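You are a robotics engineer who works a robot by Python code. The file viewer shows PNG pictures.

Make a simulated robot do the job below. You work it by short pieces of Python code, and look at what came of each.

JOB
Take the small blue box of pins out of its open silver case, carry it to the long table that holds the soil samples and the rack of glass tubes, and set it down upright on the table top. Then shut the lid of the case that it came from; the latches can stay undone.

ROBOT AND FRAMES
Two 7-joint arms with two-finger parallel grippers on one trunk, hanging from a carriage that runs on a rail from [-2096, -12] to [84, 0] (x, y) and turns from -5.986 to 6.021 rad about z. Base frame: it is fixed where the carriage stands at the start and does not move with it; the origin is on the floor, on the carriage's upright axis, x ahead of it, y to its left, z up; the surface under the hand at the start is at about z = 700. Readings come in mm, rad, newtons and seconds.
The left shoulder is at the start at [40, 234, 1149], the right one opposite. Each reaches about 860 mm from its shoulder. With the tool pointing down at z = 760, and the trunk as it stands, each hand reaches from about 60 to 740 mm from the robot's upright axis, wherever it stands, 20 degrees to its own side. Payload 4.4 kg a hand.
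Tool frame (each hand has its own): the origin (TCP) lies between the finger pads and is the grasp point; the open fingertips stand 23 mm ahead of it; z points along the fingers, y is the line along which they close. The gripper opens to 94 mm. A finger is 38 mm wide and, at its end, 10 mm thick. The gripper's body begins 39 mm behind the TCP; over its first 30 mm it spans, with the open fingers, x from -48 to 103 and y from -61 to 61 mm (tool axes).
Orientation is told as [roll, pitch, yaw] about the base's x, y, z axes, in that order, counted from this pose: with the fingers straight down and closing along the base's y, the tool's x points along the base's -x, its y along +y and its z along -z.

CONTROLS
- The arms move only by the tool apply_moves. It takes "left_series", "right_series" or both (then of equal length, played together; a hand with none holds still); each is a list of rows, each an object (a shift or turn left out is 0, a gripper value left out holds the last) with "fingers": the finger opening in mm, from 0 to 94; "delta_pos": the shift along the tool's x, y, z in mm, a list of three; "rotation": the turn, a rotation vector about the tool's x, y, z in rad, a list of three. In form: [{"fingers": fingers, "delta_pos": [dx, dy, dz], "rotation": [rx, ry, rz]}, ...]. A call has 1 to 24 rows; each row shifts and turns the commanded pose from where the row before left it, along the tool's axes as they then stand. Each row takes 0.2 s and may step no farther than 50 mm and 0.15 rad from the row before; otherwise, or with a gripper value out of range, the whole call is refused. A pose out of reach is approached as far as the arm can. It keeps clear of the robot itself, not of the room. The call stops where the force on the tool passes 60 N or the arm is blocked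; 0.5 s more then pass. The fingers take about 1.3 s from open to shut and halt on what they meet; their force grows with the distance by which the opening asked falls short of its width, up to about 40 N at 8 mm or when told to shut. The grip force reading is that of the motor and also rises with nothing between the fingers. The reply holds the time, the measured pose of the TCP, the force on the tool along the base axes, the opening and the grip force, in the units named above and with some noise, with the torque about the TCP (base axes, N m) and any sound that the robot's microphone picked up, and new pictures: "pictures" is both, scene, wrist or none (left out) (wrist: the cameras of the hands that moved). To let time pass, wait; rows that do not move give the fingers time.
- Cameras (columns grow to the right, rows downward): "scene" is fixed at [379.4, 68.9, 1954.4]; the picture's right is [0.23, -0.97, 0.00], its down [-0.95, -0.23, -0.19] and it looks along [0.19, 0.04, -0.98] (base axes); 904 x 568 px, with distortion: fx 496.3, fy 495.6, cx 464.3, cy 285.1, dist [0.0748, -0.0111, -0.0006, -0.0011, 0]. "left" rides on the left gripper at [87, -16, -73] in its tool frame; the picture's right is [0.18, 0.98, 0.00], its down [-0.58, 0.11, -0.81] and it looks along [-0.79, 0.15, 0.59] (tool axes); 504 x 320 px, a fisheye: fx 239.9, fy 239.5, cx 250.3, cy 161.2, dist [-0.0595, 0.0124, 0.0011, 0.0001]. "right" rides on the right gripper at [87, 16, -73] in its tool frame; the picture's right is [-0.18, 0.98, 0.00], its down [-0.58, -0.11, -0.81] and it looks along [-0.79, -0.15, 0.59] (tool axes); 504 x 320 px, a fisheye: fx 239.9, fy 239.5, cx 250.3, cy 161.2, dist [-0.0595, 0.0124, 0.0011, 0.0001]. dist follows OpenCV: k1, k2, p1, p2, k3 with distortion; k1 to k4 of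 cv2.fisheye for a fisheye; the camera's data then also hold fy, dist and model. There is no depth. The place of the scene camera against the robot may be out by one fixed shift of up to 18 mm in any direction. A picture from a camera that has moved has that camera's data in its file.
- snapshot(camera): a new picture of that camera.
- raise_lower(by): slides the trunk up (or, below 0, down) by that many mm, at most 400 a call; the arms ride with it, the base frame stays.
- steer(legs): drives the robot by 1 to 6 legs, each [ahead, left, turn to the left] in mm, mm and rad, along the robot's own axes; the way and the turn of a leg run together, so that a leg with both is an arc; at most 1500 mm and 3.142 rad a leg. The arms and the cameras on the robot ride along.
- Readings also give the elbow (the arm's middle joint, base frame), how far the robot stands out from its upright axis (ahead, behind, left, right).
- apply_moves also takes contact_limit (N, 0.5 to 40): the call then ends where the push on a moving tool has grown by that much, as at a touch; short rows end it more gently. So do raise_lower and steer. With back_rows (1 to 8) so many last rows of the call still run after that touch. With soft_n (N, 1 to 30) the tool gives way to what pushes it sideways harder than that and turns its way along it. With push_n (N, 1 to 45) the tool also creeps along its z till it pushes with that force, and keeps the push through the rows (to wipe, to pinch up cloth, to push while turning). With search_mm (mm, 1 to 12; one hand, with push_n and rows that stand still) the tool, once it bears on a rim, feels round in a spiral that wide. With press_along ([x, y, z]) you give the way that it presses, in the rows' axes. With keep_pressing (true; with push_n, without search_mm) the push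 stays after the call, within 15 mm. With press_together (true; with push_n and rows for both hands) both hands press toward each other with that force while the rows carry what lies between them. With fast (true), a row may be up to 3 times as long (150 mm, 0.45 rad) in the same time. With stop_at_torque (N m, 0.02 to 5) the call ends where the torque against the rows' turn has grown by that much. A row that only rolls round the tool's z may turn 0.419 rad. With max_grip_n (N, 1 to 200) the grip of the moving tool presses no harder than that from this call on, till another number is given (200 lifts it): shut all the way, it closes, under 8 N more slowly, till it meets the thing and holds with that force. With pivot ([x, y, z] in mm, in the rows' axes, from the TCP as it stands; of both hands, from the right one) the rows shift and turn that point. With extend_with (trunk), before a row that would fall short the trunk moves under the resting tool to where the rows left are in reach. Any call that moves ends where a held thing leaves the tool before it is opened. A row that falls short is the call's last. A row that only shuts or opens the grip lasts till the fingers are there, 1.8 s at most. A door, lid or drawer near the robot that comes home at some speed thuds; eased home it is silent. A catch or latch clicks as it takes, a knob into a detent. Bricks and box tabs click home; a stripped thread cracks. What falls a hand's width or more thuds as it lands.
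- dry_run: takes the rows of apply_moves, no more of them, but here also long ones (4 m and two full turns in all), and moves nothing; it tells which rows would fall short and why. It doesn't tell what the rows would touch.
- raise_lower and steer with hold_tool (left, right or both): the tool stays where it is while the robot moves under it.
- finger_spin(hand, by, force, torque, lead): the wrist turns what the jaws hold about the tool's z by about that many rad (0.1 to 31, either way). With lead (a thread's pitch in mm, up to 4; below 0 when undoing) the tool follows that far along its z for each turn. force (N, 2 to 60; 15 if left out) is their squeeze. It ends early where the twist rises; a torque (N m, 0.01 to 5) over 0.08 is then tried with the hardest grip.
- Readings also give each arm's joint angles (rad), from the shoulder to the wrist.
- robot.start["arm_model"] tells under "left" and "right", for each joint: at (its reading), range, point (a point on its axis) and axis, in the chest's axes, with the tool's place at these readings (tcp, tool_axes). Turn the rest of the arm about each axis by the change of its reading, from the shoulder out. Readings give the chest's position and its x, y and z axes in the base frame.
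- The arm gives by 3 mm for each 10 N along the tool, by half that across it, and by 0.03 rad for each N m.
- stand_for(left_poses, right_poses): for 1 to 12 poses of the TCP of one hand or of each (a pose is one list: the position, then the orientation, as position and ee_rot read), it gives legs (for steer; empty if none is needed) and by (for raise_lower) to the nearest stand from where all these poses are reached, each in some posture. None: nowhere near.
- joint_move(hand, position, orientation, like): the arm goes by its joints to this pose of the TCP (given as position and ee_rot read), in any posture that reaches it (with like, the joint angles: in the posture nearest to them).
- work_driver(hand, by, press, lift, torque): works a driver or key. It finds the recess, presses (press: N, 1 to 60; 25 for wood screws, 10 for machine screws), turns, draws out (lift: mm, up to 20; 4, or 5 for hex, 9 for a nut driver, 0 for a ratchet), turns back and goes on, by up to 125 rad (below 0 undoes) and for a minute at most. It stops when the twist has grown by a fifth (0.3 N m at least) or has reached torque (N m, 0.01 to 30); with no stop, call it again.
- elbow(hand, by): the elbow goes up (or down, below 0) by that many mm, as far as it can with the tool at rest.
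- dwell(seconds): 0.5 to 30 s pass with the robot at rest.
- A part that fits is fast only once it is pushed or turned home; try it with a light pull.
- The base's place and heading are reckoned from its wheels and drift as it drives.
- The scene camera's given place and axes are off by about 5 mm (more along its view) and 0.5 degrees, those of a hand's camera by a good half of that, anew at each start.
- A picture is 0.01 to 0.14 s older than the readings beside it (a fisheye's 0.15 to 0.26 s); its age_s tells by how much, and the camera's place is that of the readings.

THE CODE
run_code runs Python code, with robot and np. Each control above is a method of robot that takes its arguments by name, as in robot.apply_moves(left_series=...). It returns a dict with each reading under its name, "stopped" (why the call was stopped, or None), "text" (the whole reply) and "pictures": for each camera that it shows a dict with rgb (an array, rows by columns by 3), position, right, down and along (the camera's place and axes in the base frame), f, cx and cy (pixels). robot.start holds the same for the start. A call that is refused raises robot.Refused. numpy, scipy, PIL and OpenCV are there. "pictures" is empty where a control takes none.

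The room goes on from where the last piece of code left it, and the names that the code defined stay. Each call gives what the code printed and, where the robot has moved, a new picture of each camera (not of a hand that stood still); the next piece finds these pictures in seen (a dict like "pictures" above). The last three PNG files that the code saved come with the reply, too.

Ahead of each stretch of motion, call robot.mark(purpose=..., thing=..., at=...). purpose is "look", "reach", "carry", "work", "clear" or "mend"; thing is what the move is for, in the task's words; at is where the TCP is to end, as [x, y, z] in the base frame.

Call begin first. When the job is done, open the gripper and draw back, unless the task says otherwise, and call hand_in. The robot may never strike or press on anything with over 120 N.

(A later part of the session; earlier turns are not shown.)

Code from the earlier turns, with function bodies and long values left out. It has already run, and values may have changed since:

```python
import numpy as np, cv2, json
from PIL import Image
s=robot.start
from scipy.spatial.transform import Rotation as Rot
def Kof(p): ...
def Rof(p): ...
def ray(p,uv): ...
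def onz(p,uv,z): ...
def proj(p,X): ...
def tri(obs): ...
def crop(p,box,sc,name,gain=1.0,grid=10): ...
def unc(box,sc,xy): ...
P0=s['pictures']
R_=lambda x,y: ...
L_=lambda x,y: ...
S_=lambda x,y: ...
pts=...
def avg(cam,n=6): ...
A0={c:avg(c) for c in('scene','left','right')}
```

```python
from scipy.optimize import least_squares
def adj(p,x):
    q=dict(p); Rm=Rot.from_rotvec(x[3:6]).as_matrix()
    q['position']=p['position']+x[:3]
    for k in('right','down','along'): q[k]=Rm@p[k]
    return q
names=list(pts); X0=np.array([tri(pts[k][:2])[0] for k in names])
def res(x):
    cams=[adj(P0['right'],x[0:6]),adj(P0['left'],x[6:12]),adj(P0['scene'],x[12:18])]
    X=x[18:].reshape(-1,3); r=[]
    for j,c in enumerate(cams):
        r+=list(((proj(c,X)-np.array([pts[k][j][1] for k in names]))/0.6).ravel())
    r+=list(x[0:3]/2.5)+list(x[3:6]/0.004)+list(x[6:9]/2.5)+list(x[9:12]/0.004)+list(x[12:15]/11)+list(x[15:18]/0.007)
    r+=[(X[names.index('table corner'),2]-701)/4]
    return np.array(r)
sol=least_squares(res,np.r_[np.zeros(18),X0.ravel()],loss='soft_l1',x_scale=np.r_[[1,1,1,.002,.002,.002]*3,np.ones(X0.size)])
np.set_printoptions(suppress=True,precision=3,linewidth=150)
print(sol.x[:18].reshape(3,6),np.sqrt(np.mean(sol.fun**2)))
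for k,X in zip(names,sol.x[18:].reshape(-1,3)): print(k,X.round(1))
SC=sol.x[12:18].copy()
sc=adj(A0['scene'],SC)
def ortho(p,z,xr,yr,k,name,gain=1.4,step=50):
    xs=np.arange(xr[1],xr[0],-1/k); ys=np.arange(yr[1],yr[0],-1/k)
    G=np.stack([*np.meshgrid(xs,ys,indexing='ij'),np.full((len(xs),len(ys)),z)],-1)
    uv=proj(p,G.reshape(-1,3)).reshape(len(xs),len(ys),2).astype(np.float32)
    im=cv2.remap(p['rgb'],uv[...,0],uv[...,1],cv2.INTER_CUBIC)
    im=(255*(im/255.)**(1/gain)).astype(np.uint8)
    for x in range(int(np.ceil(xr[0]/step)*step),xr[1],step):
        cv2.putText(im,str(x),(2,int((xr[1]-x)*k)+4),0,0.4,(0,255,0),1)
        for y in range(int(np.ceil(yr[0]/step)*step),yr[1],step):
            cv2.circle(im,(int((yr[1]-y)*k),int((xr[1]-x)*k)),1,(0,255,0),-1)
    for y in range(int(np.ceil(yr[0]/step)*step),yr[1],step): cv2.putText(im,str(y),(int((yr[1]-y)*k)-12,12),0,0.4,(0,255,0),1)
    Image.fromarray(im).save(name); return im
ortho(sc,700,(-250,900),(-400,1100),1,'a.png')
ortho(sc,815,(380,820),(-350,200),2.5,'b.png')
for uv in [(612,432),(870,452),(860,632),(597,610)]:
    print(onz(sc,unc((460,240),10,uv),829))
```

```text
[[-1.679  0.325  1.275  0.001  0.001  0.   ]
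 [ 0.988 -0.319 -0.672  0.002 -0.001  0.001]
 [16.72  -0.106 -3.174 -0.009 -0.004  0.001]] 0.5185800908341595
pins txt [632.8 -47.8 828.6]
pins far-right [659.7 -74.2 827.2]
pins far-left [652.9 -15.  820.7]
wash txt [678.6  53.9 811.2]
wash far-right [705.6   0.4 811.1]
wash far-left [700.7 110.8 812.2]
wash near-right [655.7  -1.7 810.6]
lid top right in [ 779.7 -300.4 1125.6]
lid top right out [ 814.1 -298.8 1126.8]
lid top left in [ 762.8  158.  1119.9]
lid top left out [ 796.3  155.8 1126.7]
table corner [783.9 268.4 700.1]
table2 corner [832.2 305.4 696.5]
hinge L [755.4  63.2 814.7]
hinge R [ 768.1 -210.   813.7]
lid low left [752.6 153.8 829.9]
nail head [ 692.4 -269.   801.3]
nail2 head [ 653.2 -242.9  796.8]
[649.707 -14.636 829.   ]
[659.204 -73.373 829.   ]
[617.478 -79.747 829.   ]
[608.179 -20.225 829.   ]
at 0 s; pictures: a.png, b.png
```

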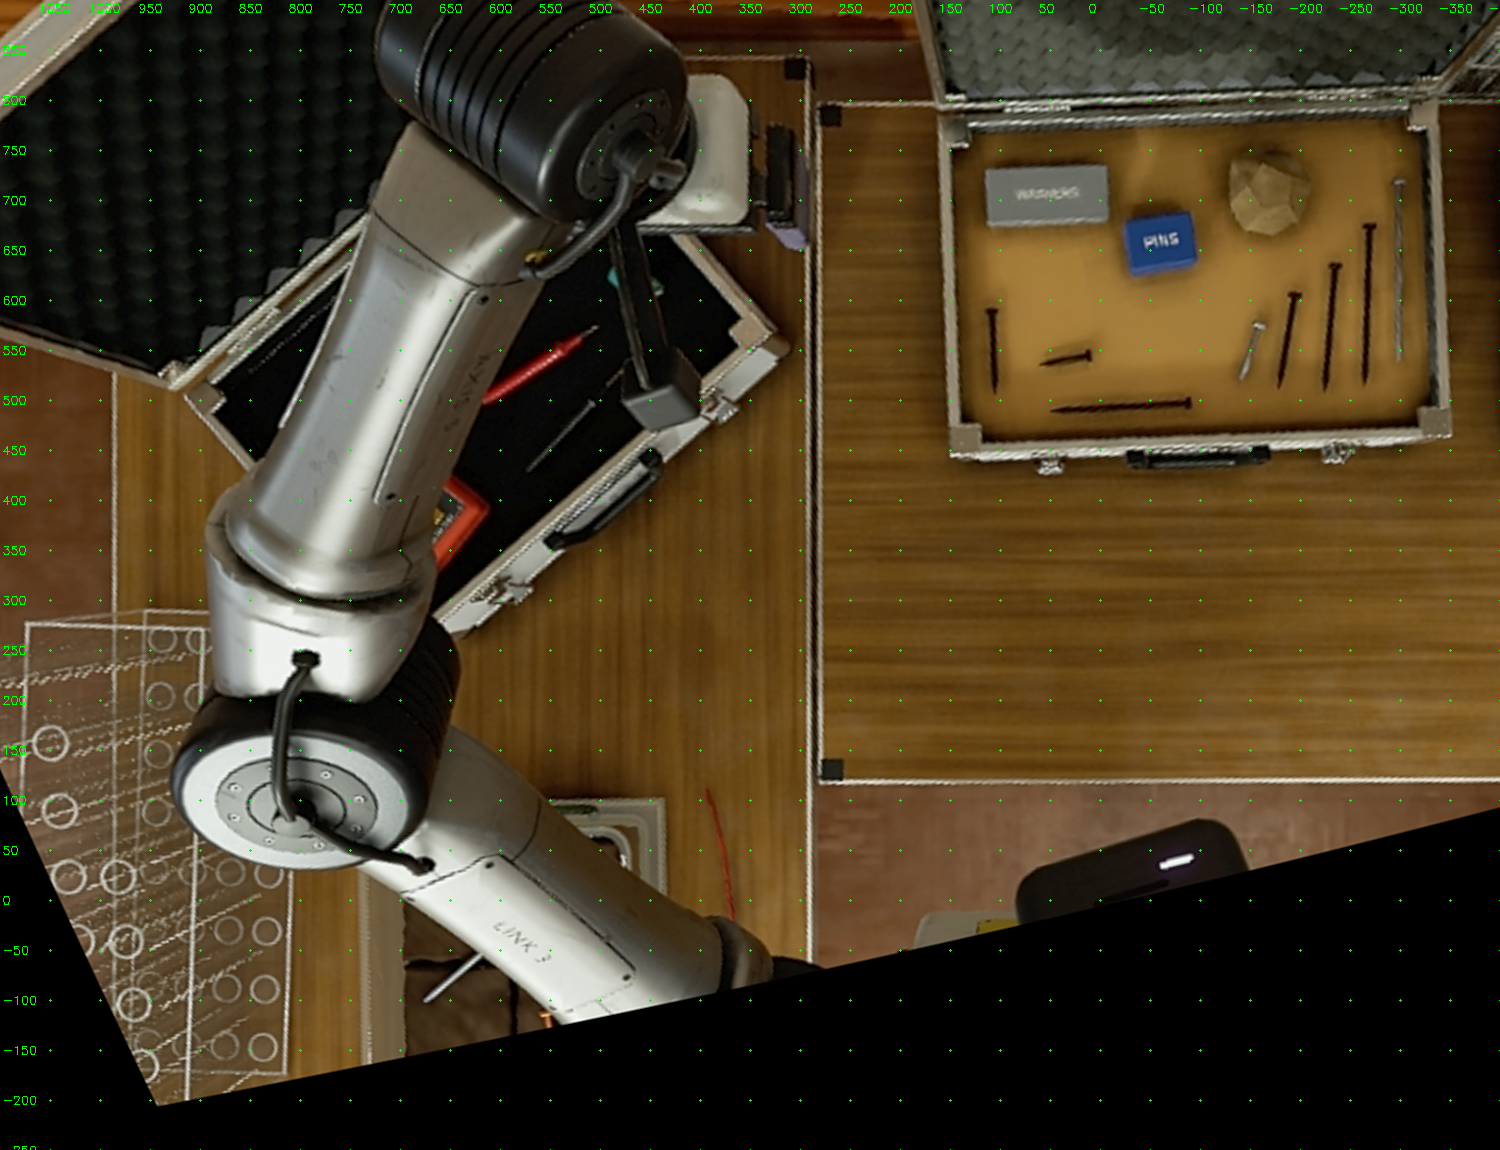

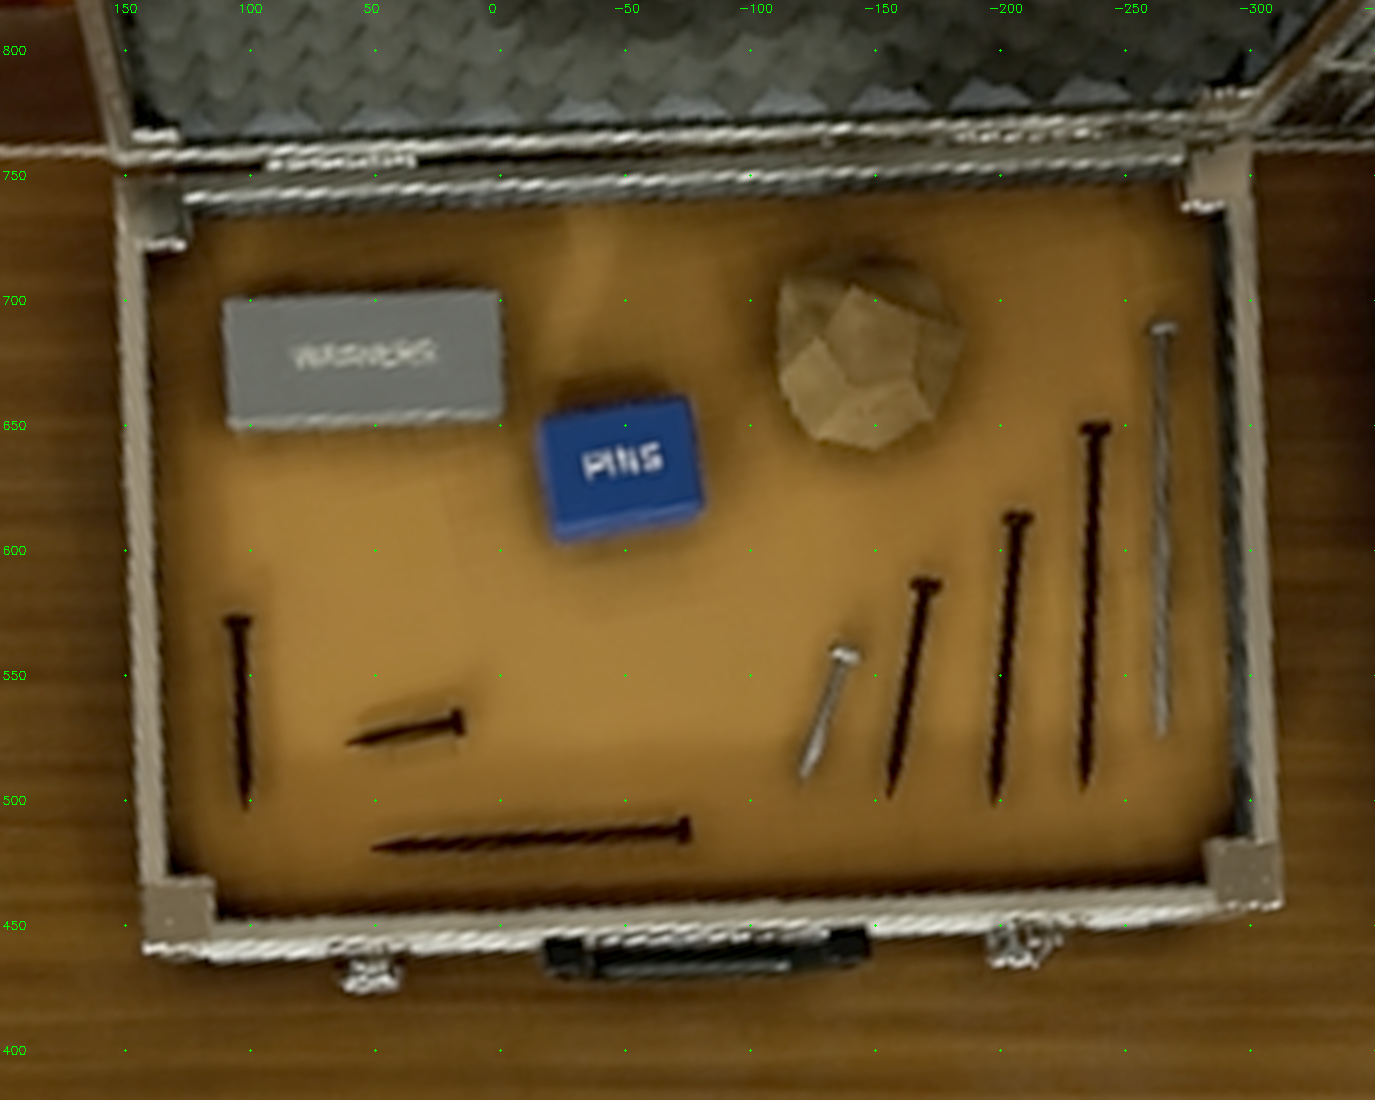

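```python
from scipy.spatial.transform import Slerp
R0=np.diag([-1.,1,-1])
def RR(rpy): return Rot.from_euler('xyz',rpy).as_matrix()@R0
def rpy(R): return Rot.from_matrix(R@R0).as_euler('xyz')
last=robot.start
def pose(h): return np.array(last[h+'_position'],float),RR(last[h+'_ee_rot'])
def rows_from(p,R,way):
    rows=[]
    for q,Q,f in way:
        r={'delta_pos':[float(v) for v in R.T@(np.array(q)-p)],'rotation':[float(v) for v in Rot.from_matrix(R.T@Q).as_rotvec()]}
        if f is not None: r['fingers']=float(f)
        rows.append(r); p,R=np.array(q,float),Q
    return rows
def ease(n,a=0.25):
    t=(np.arange(n)+.5)/n; v=np.minimum(1,np.minimum(t,1-t)/a); return np.cumsum(v)/v.sum()
def bez(ctrl,us):
    from math import comb
    c=np.array(ctrl,float); n=len(c)-1; t=np.linspace(0,1,600)
    B=sum(comb(n,i)*(t**i*(1-t)**(n-i))[:,None]*c[i] for i in range(n+1))
    L=np.r_[0,np.cumsum(np.linalg.norm(np.diff(B,axis=0),axis=1))]
    return np.stack([np.interp(np.array(us)*L[-1],L,B[:,k]) for k in range(3)],1)
def curve(ctrl,Ra,Rb,n,fa=None,fb=None,r0=0,r1=1,a=0.25):
    us=ease(n,a); Ps=bez(ctrl,us); sl=Slerp([0,1],Rot.from_matrix([Ra,Rb]))
    return [(q,sl(np.clip((u-r0)/(r1-r0),0,1)).as_matrix(),None if fb is None else (fb if fa is None else fa+(fb-fa)*u)) for q,u in zip(Ps,us)]
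def stat(rows): print(len(rows),'rows max',max(np.linalg.norm(r['delta_pos']) for r in rows).round(1),max(np.linalg.norm(r['rotation']) for r in rows).round(3))
p,R=pose('left')
Rg=RR([0,0,0.157])
way=[((632,-47,895),Rg,78),((633.5,-47,820),Rg,78),((600,-20,930),Rg,60),((300,380,900),RR([0,0,0.3]),60),((250,420,725),RR([0,0,0.3]),60)]
print(robot.dry_run(left_series=rows_from(p,R,way))['text'])
w=curve([p,(590,60,1200),(628,-47,1030),(632,-47,895)],R,Rg,16,None,78)
rows=rows_from(p,R,w); stat(rows)
print(robot.dry_run(left_series=rows)['text'])
# wall
for a,b,c in [((1386,813),(1395,773),(820/2,246/2))]:
    print(tri([R_(*a),L_(*b)]), tri([L_(*b),(sc,c)]))
print(tri([R_(1386,813),L_(1243,509),(sc,(349.3,108))]))
```

```text
every row is in reach
16 rows max 47.7 0.013
every row is in reach
(array([ 896. ,  268.5, 1053.6]), [32.7, 32.7]) (array([ 860. ,  276.8, 1046.3]), [5.8, 5.8])
(array([ 790. ,  251.8, 1123.7]), [84.5, 101.9, 117.6])
at 0 s; pictures: scene
```

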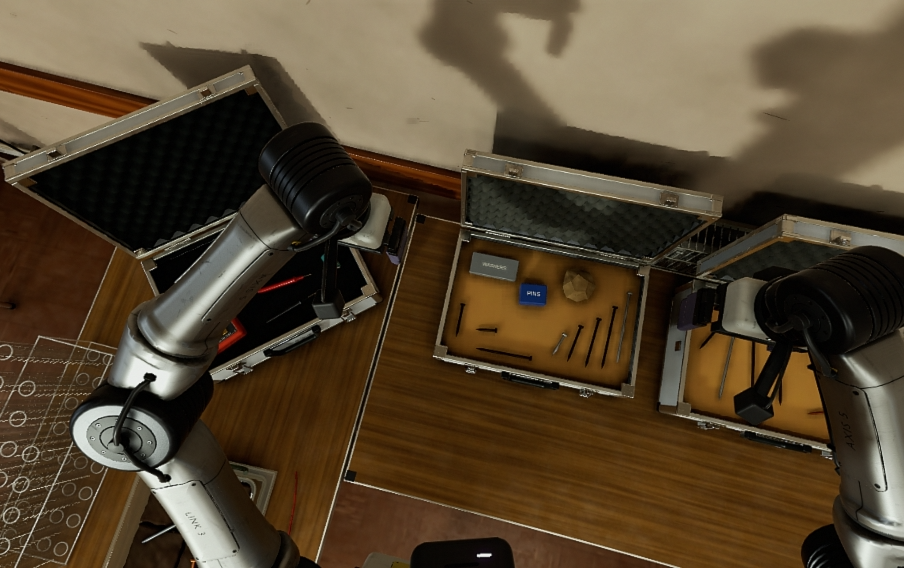

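```python
robot.mark(purpose='reach',thing='small blue box of pins',at=[633.5,-47,821])
last=robot.apply_moves(left_series=rows,pictures='none'); print(last['text'])
A1={c:avg(c,3) for c in('scene','left')}
crop(A1['left'],(120,0,400,220),5,'a.png',1.3)
```

```text
time: 3.6
left_position: [630.8, -46.6, 893.2]
left_ee_rot: [-0.001, 0.002, 0.153]
left_force: [-0.2, -0.2, -0.2]
left_ft_torque: [0.01, 0.02, 0.04]
left_gripper_width: 78.2
left_gripper_force: 0.1
left_joint angles: [1.63, -0.089, -2.08, 0.873, -1.175, 1.227, -2.114]
left_elbow: [408.1, 173.9, 1152.6]
right_position: [540.7, -229.9, 1370.3]
right_ee_rot: [-0.001, 0.0, 0.0]
right_force: [0.3, 0.1, 0.3]
right_ft_torque: [-0.01, -0.01, 0.0]
right_gripper_width: 94.1
right_gripper_force: 0.0
right_joint angles: [2.323, 0.496, -1.772, 1.101, -1.04, 2.011, -2.484]
right_elbow: [298.9, -385.5, 1379.2]
left joints allow a turn about the tool's z of: [0.873, -5.236]
trunk travel left (down, up): [-286.0, 484.0]
robot x, y, heading: [1.8, 2.1, -0.001]
stands out: [686.0, 94.0, 296.0, 462.0]
chest position: [-0.3, -0.3, 1148.2]
chest axes: [[1.0, 0.0, -0.0001], [0.0, 1.0, -0.0001], [0.0001, 0.0001, 1.0]]
at 4 s; pictures: scene, left, a.png
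```

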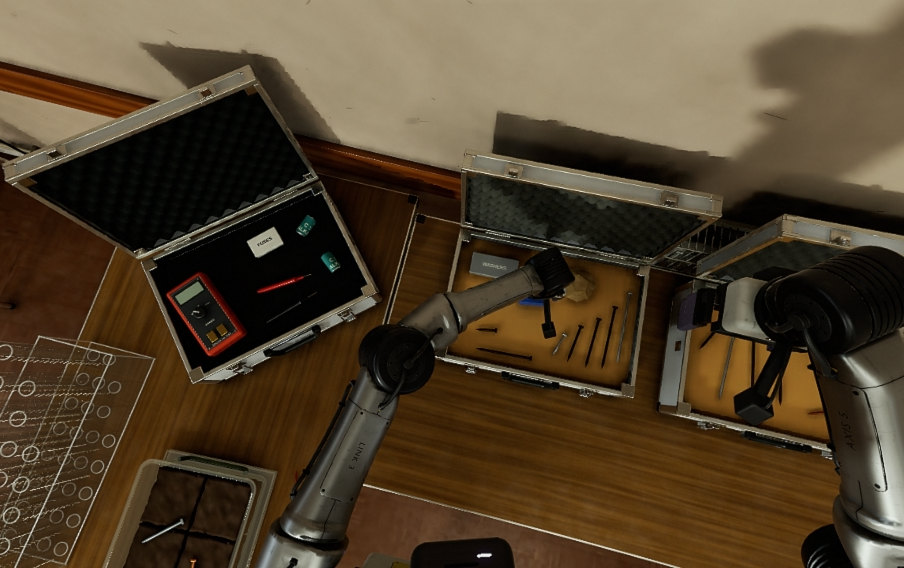

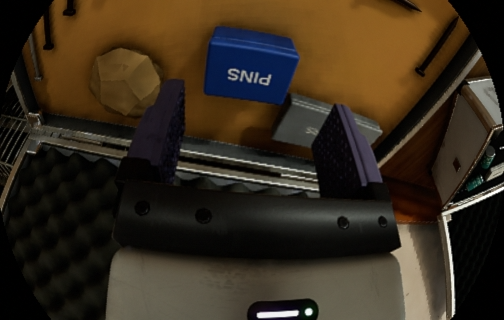

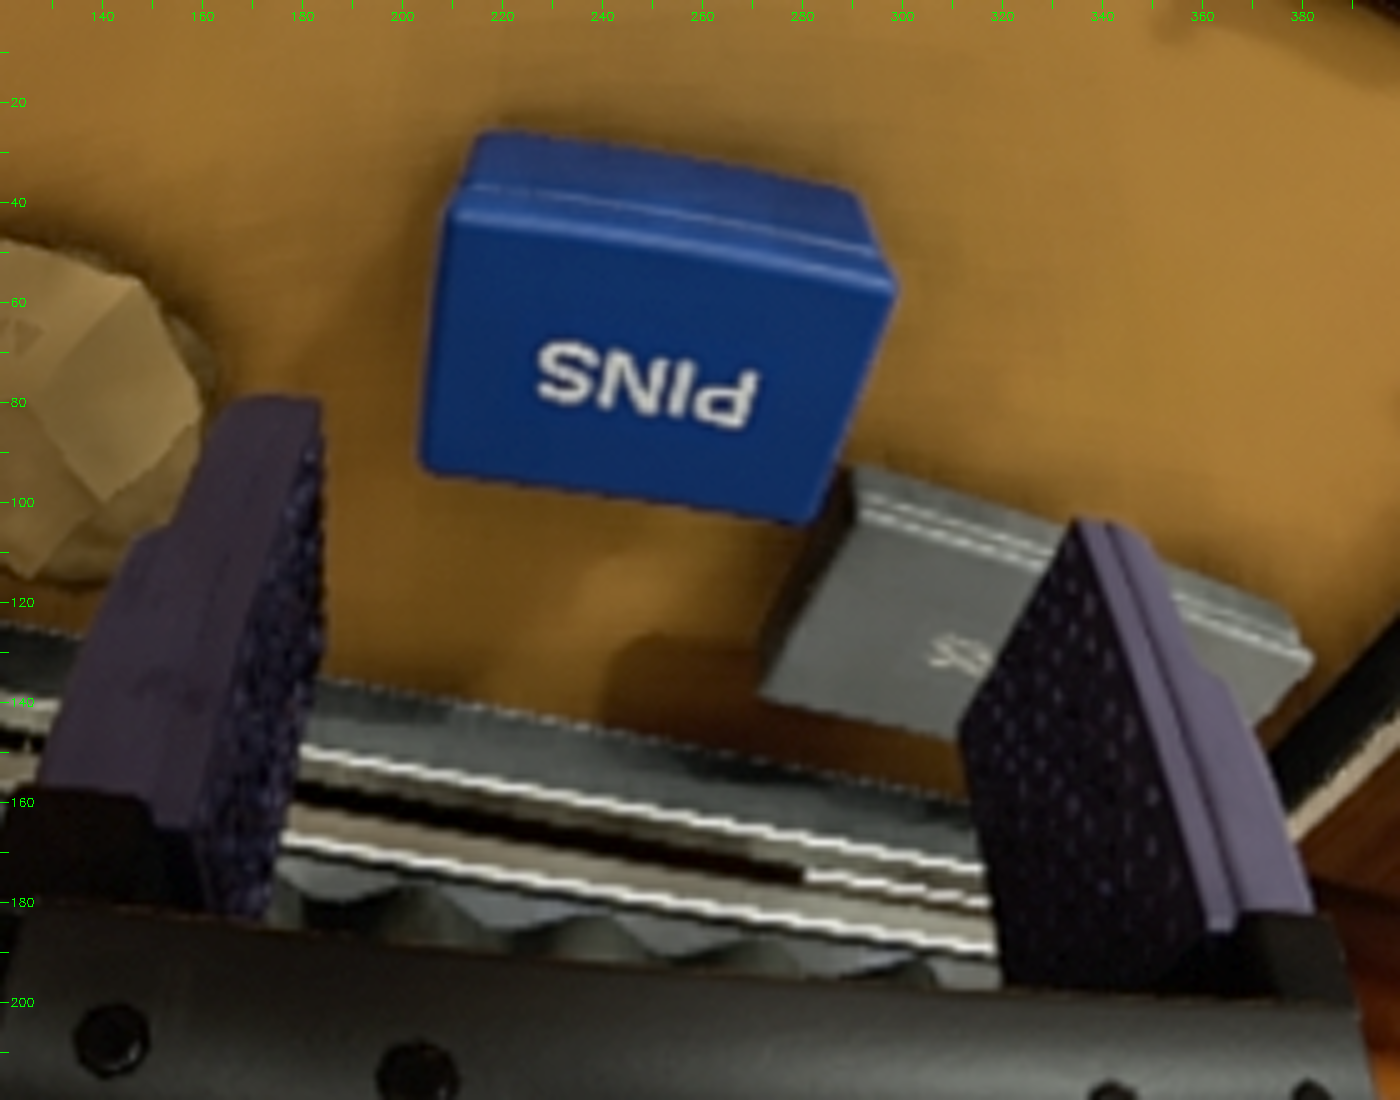

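```python
L1=lambda x,y:(A1['left'],unc((120,0),5,(x,y)))
print(tri([L1(648,385),R_(703,24),L_(785,28),(sc,unc((460,240),10,(737,535)))]))
print(tri([L1(648,385),R_(703,24),L_(785,28)]))
print('wash',tri([L1(858,522),R_(790,56),L_(890,55)]),tri([L1(757,692),R_(795,150),L_(892,148)]))
for z in(825,829,833):
    C=np.array([onz(*L1(*uv),z) for uv in[(443,209),(900,285),(812,527),(416,472)]])
    print(z,C[:,:2].round(1).tolist(),C.mean(0),np.linalg.norm(C-np.roll(C,-1,0),axis=1),[np.arctan2(-(b-a)[0],(b-a)[1]).round(3) for a,b in((C[0],C[1]),(C[3],C[2]))])
for z in(785,790,795,800): print(z,onz(*L1(478,129),z),onz(*L1(856,192),z),onz(*L1(850,463),z))
p,R=pose('left')
print([ (proj(A1['left'],p+R@np.array(v))[0]-[120,0]+.5)*5 for v in[(19,-39,23),(19,39,23),(-19,39,23),(-19,-39,23)]])
sc1=adj(A1['scene'],SC)
ortho(sc1,700,(-150,700),(150,1050),1.5,'a.png')
```

```text
(array([633.1, -48.5, 829.2]), [0.8, 1.8, 1.1, 0.9])
(array([633.1, -48.9, 829.4]), [1.1, 1.6, 1.0])
wash (array([655.1,  -3.1, 813.4]), [1.0, 1.1, 1.9]) (array([705.7,  -1.1, 810.7]), [1.1, 2.0, 1.2])
825 [[616.2, -81.3], [607.3, -21.3], [651.6, -14.6], [660.6, -75.0]] [633.917 -48.026 825.   ] [60.654 44.835 61.059 44.833] [np.float64(0.147), np.float64(0.147)]
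829 [[614.2, -81.1], [605.6, -22.8], [648.7, -16.3], [657.4, -75.0]] [631.475 -48.84  829.   ] [58.944 43.571 59.338 43.569] [np.float64(0.147), np.float64(0.147)]
833 [[612.3, -81.0], [603.9, -24.4], [645.7, -18.1], [654.2, -75.1]] [629.034 -49.654 833.   ] [57.235 42.308 57.617 42.305] [np.float64(0.147), np.float64(0.147)]
785 [619.572 -80.841 785.   ] [610.516 -20.171 785.   ] [663.544   3.101 785.   ]
790 [617.585 -80.733 790.   ] [608.778 -21.731 790.   ] [660.349   0.902 790.   ]
795 [615.599 -80.624 795.   ] [607.04 -23.29 795.  ] [657.154  -1.297 795.   ]
800 [613.612 -80.516 800.   ] [605.303 -24.849 800.   ] [653.959  -3.496 800.   ]
[array([308.893, 397.327]), array([1054.695,  510.207]), array([935.767, 731.425]), array([314.075, 656.628])]
at 4 s; pictures: a.png
```

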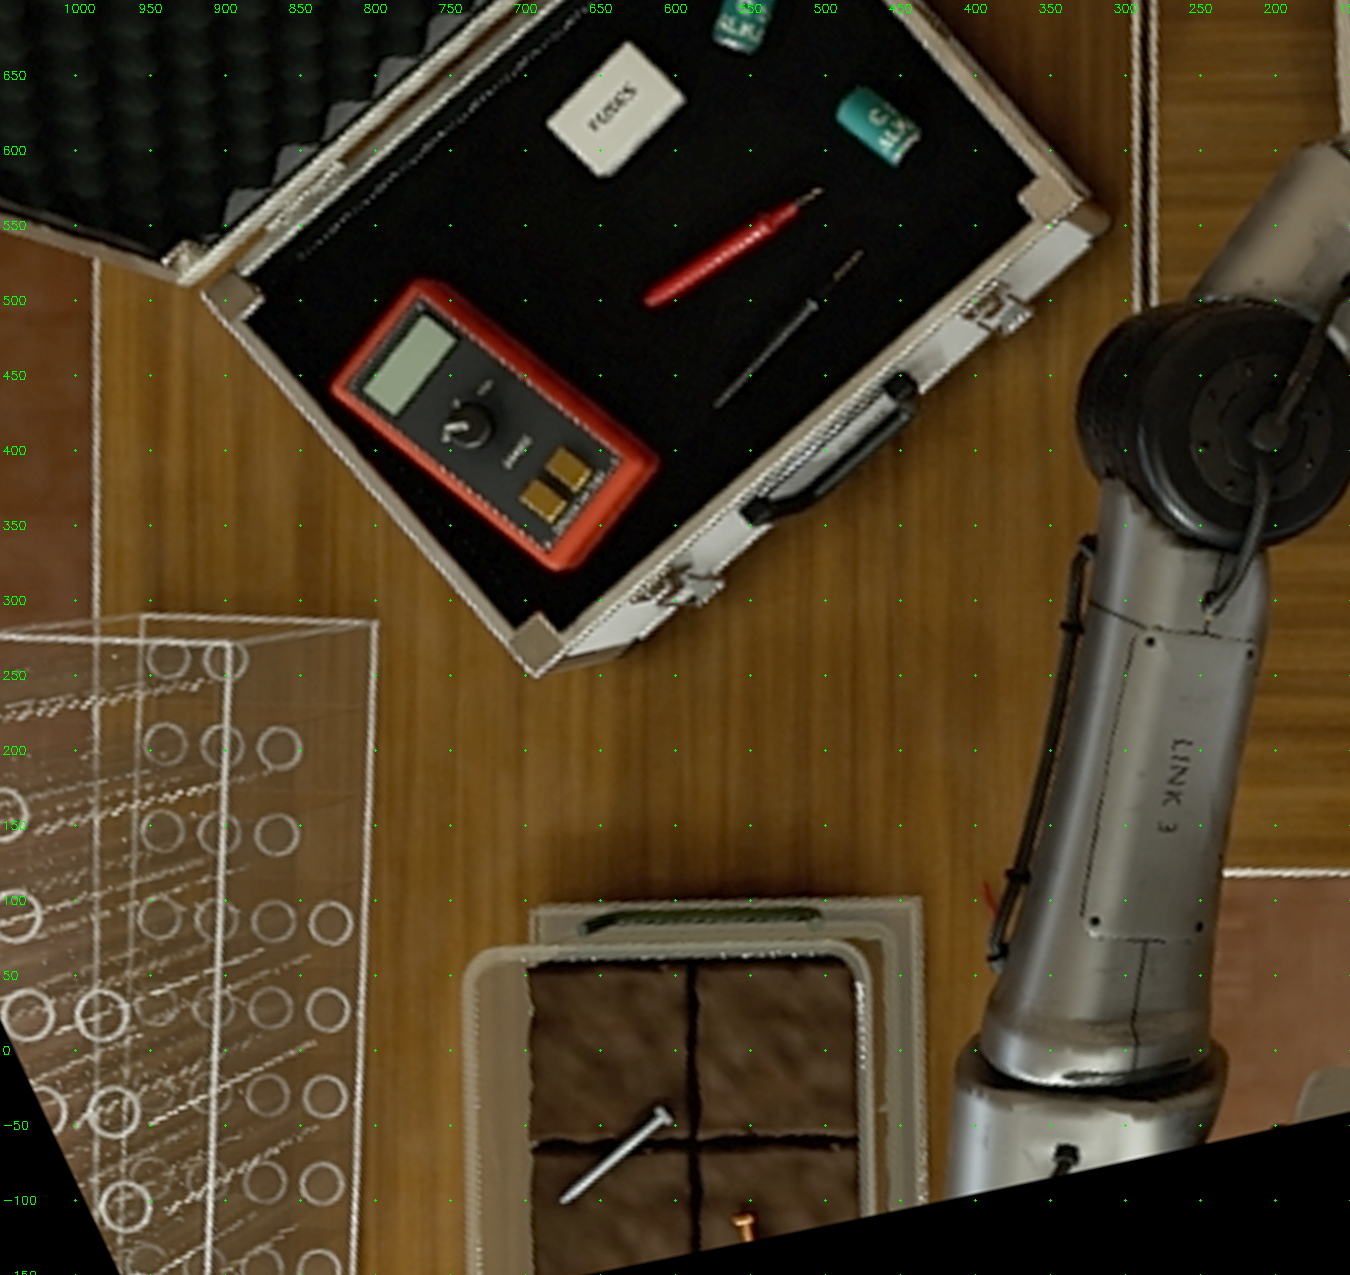

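```python
p,R=pose('left'); Rg=RR([0,0,0.149])
w=curve([p,(631.5,-48,822.5)],R,Rg,5,None,78,a=0.4)
rows=rows_from(p,R,w)+[{'fingers':0}]; stat(rows[:-1])
last=robot.apply_moves(left_series=rows,max_grip_n=18); print(last['text'])
```

```text
5 rows max 23.6 0.002
time: 6.6
left_position: [633.9, -47.8, 822.7]
left_ee_rot: [-0.001, 0.001, 0.153]
left_force: [0.3, 0.7, 0.6]
left_ft_torque: [0.02, 0.02, 0.03]
left_gripper_width: 60.4
left_gripper_force: 15.9
left_joint angles: [1.489, -0.145, -2.103, 0.724, -1.218, 1.171, -2.171]
left_elbow: [403.6, 156.3, 1103.0]
right_position: [540.8, -229.9, 1370.3]
right_ee_rot: [-0.001, 0.0, 0.0]
right_force: [0.2, -0.1, -1.2]
right_ft_torque: [0.02, 0.02, 0.01]
right_gripper_width: 94.1
right_gripper_force: 0.1
right_joint angles: [2.323, 0.496, -1.772, 1.101, -1.04, 2.011, -2.484]
right_elbow: [298.9, -385.5, 1379.2]
left joints allow a turn about the tool's z of: [0.873, -5.236]
trunk travel left (down, up): [-286.0, 484.0]
robot x, y, heading: [1.8, 2.1, -0.001]
stands out: [688.0, 94.0, 299.0, 462.0]
chest position: [-0.2, -0.2, 1148.2]
chest axes: [[1.0, 0.0, 0.0], [0.0, 1.0, 0.0], [0.0, 0.0, 1.0]]
at 7 s; pictures: scene, left
```

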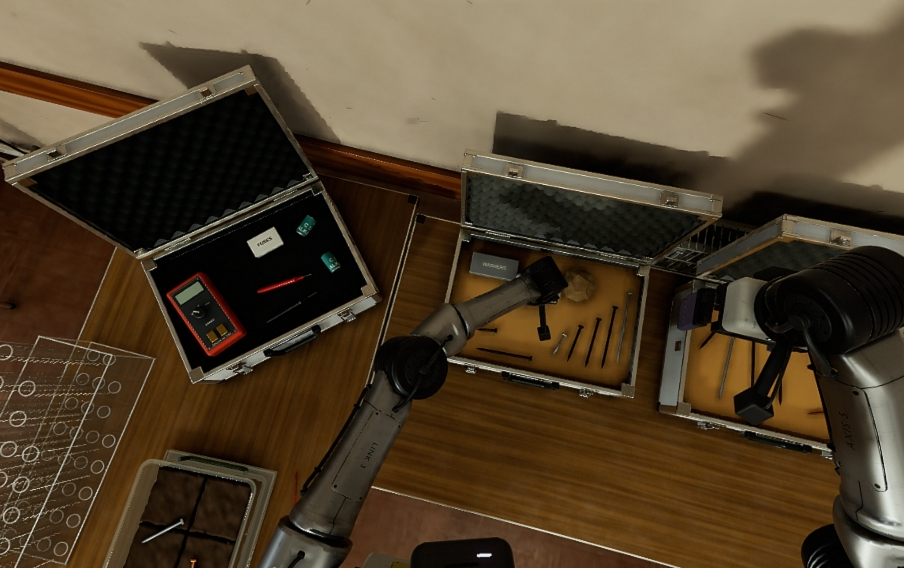

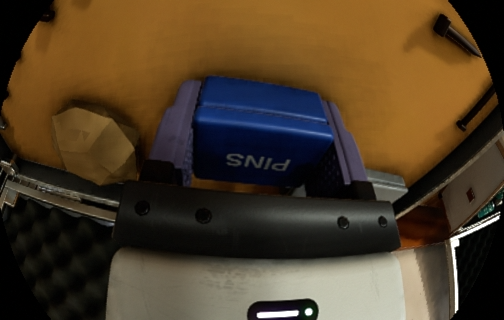

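```python
p,R=pose('left'); Rp=Rot.from_euler('z',0.35).as_matrix()@R
T=np.array([240,420,742.])
w=curve([p,p+[0,0,130],(560,40,960),(280,360,950),(240,420,880),T],R,Rp,22,r0=0.1,r1=0.85,a=0.2)
rows=rows_from(p,R,w); stat(rows); print(np.array([x[0] for x in w]).round())
d=robot.dry_run(left_series=rows)['text']; print(d)
if 'every row' in d:
    robot.mark(purpose='carry',thing='small blue box of pins',at=[240,420,728])
    last=robot.apply_moves(left_series=rows); print(last['text'])
```

```text
22 rows max 43.5 0.026
[[634. -48. 828.]
 [633. -47. 842.]
 [629. -42. 866.]
 [616. -26. 894.]
 [591.   2. 915.]
 [564.  34. 927.]
 [536.  66. 933.]
 [508.  99. 936.]
 [480. 132. 937.]
 [451. 165. 935.]
 [423. 198. 932.]
 [395. 231. 926.]
 [368. 264. 919.]
 [340. 296. 909.]
 [314. 328. 895.]
 [289. 359. 877.]
 [266. 386. 852.]
 [250. 407. 819.]
 [242. 417. 786.]
 [240. 419. 762.]
 [240. 420. 747.]
 [240. 420. 742.]]
every row is in reach
time: 11.5
left_position: [240.3, 421.3, 743.3]
left_ee_rot: [-0.001, -0.003, 0.504]
left_force: [0.2, 0.7, -0.1]
left_ft_torque: [0.01, -0.01, -0.03]
left_gripper_width: 60.4
left_gripper_force: 15.6
left_joint angles: [1.283, 1.524, -2.185, 2.234, -2.246, 0.913, -1.684]
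left_elbow: [76.4, 604.6, 1121.0]
right_position: [540.8, -229.8, 1370.4]
right_ee_rot: [-0.001, 0.0, 0.0]
right_force: [-0.2, -0.6, 1.1]
right_ft_torque: [0.0, 0.0, -0.01]
right_gripper_width: 94.1
right_gripper_force: 0.0
right_joint angles: [2.323, 0.497, -1.772, 1.103, -1.04, 2.009, -2.484]
right_elbow: [298.9, -385.5, 1379.2]
left joints allow a turn about the tool's z of: [1.222, -4.712]
trunk travel left (down, up): [-286.0, 484.0]
robot x, y, heading: [1.8, 2.1, -0.001]
stands out: [595.0, 94.0, 679.0, 463.0]
chest position: [-0.2, -0.2, 1148.7]
chest axes: [[1.0, 0.0, 0.0], [0.0, 1.0, 0.0], [0.0, 0.0, 1.0]]
at 11 s; pictures: scene, left
```

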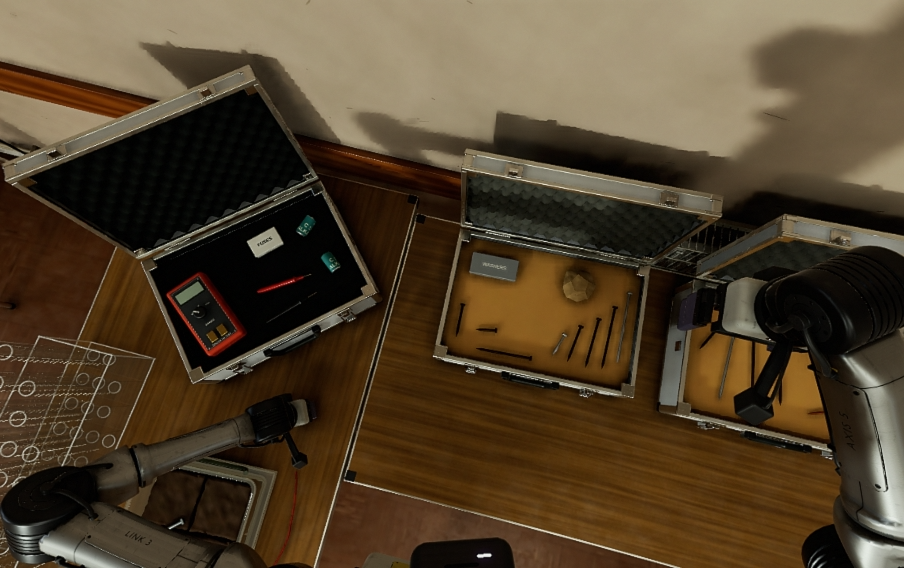

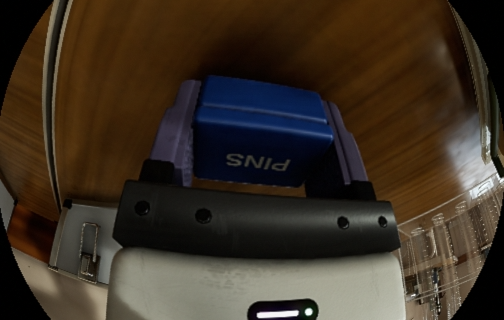

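```python
rows=[{'delta_pos':[0,0,d]} for d in [4,4,3,2,2,2,2,2,2,2]]
last=robot.apply_moves(left_series=rows,contact_limit=3.5); print(last['text'])
```

```text
time: 13.7
left_position: [239.5, 420.5, 725.1]
left_ee_rot: [-0.001, -0.003, 0.504]
left_force: [-0.3, 0.5, 0.9]
left_ft_torque: [0.01, 0.01, 0.01]
left_gripper_width: 60.4
left_gripper_force: 15.4
left_joint angles: [1.246, 1.48, -2.199, 2.196, -2.285, 0.869, -1.642]
left_elbow: [91.4, 605.8, 1113.3]
right_position: [540.8, -229.9, 1370.3]
right_ee_rot: [-0.001, 0.0, 0.0]
right_force: [0.8, 0.0, 0.6]
right_ft_torque: [0.0, -0.01, 0.02]
right_gripper_width: 94.1
right_gripper_force: 0.2
right_joint angles: [2.321, 0.496, -1.772, 1.103, -1.04, 2.009, -2.484]
right_elbow: [298.9, -385.5, 1379.2]
left joints allow a turn about the tool's z of: [1.396, -4.538]
trunk travel left (down, up): [-286.0, 484.0]
robot x, y, heading: [1.8, 2.1, -0.001]
stands out: [595.0, 94.0, 678.0, 462.0]
chest position: [-0.2, -0.2, 1148.5]
chest axes: [[1.0, 0.0, 0.0], [0.0, 1.0, 0.0], [0.0, 0.0, 1.0]]
stopped in row 9 (left hand): the force on the tool changed by as much as was asked; the commanded pose now lies on the row's line, as far along as the tool got
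at 14 s; pictures: scene, left
```

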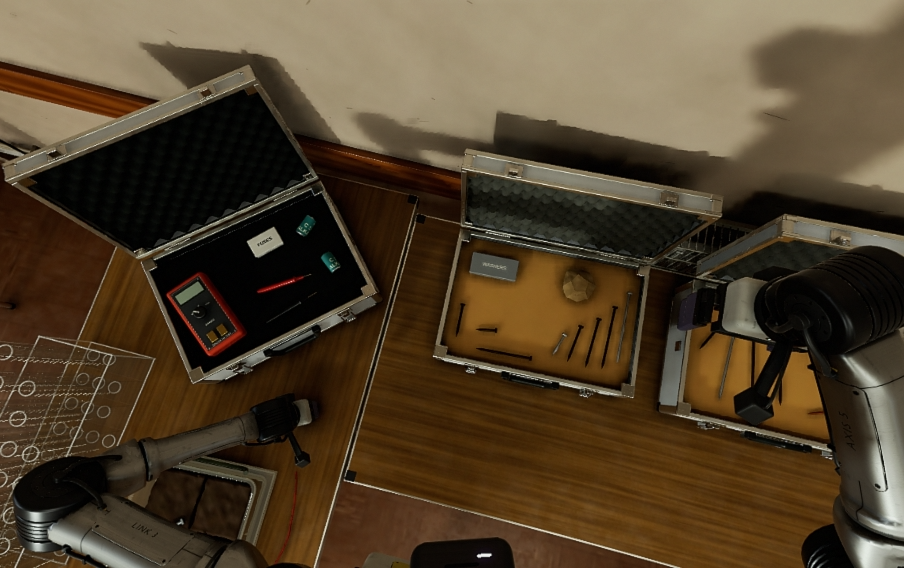

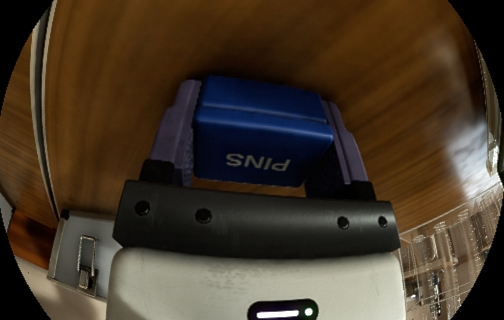

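```python
p,R=pose('left')
w=curve([p,p+[0,0,90],(275,430,865)],R,R,6,None,82,a=0.4)
rows=[{'fingers':82}]+rows_from(p,R,w); stat(rows[1:]); print(np.array([x[0] for x in w]).round())
d=robot.dry_run(left_series=rows)['text']; print(d)
if 'every row' in d:
    robot.mark(purpose='clear',thing='small blue box of pins',at=[275,430,865])
    last=robot.apply_moves(left_series=rows); print(last['text'])
A2={c:avg(c,6) for c in('scene','left','right')}
crop(A2['scene'],(240,20,760,260),3,'a.png',1.5)
crop(A2['right'],(200,0,504,320),4,'b.png',1.2)
crop(A0['left'],(150,40,340,190),7,'c.png',1.0)
```

```text
6 rows max 40.1 0.0
[[240. 421. 733.]
 [241. 421. 758.]
 [247. 422. 798.]
 [259. 426. 836.]
 [270. 429. 858.]
 [275. 430. 865.]]
every row is in reach
time: 15.8
left_position: [275.3, 430.0, 866.2]
left_ee_rot: [-0.001, -0.002, 0.502]
left_force: [-0.3, 0.5, -0.1]
left_ft_torque: [-0.02, -0.02, 0.01]
left_gripper_width: 82.0
left_gripper_force: 0.1
left_joint angles: [1.429, 1.682, -1.883, 2.358, -1.894, 1.243, -1.913]
left_elbow: [25.8, 610.4, 1145.0]
right_position: [540.9, -229.9, 1370.4]
right_ee_rot: [-0.001, 0.0, 0.0]
right_force: [-0.3, 0.0, -0.3]
right_ft_torque: [0.01, -0.01, 0.02]
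right_gripper_width: 94.1
right_gripper_force: 0.1
right_joint angles: [2.321, 0.496, -1.772, 1.103, -1.04, 2.009, -2.484]
right_elbow: [298.9, -385.5, 1379.2]
left joints allow a turn about the tool's z of: [1.047, -4.887]
trunk travel left (down, up): [-286.0, 484.0]
robot x, y, heading: [1.8, 2.1, -0.001]
stands out: [595.0, 94.0, 682.0, 462.0]
chest position: [-0.0, -0.2, 1148.5]
chest axes: [[1.0, 0.0, 0.0002], [0.0, 1.0, 0.0], [-0.0002, 0.0, 1.0]]
at 16 s; pictures: scene, left, a.png, b.png, c.png
```

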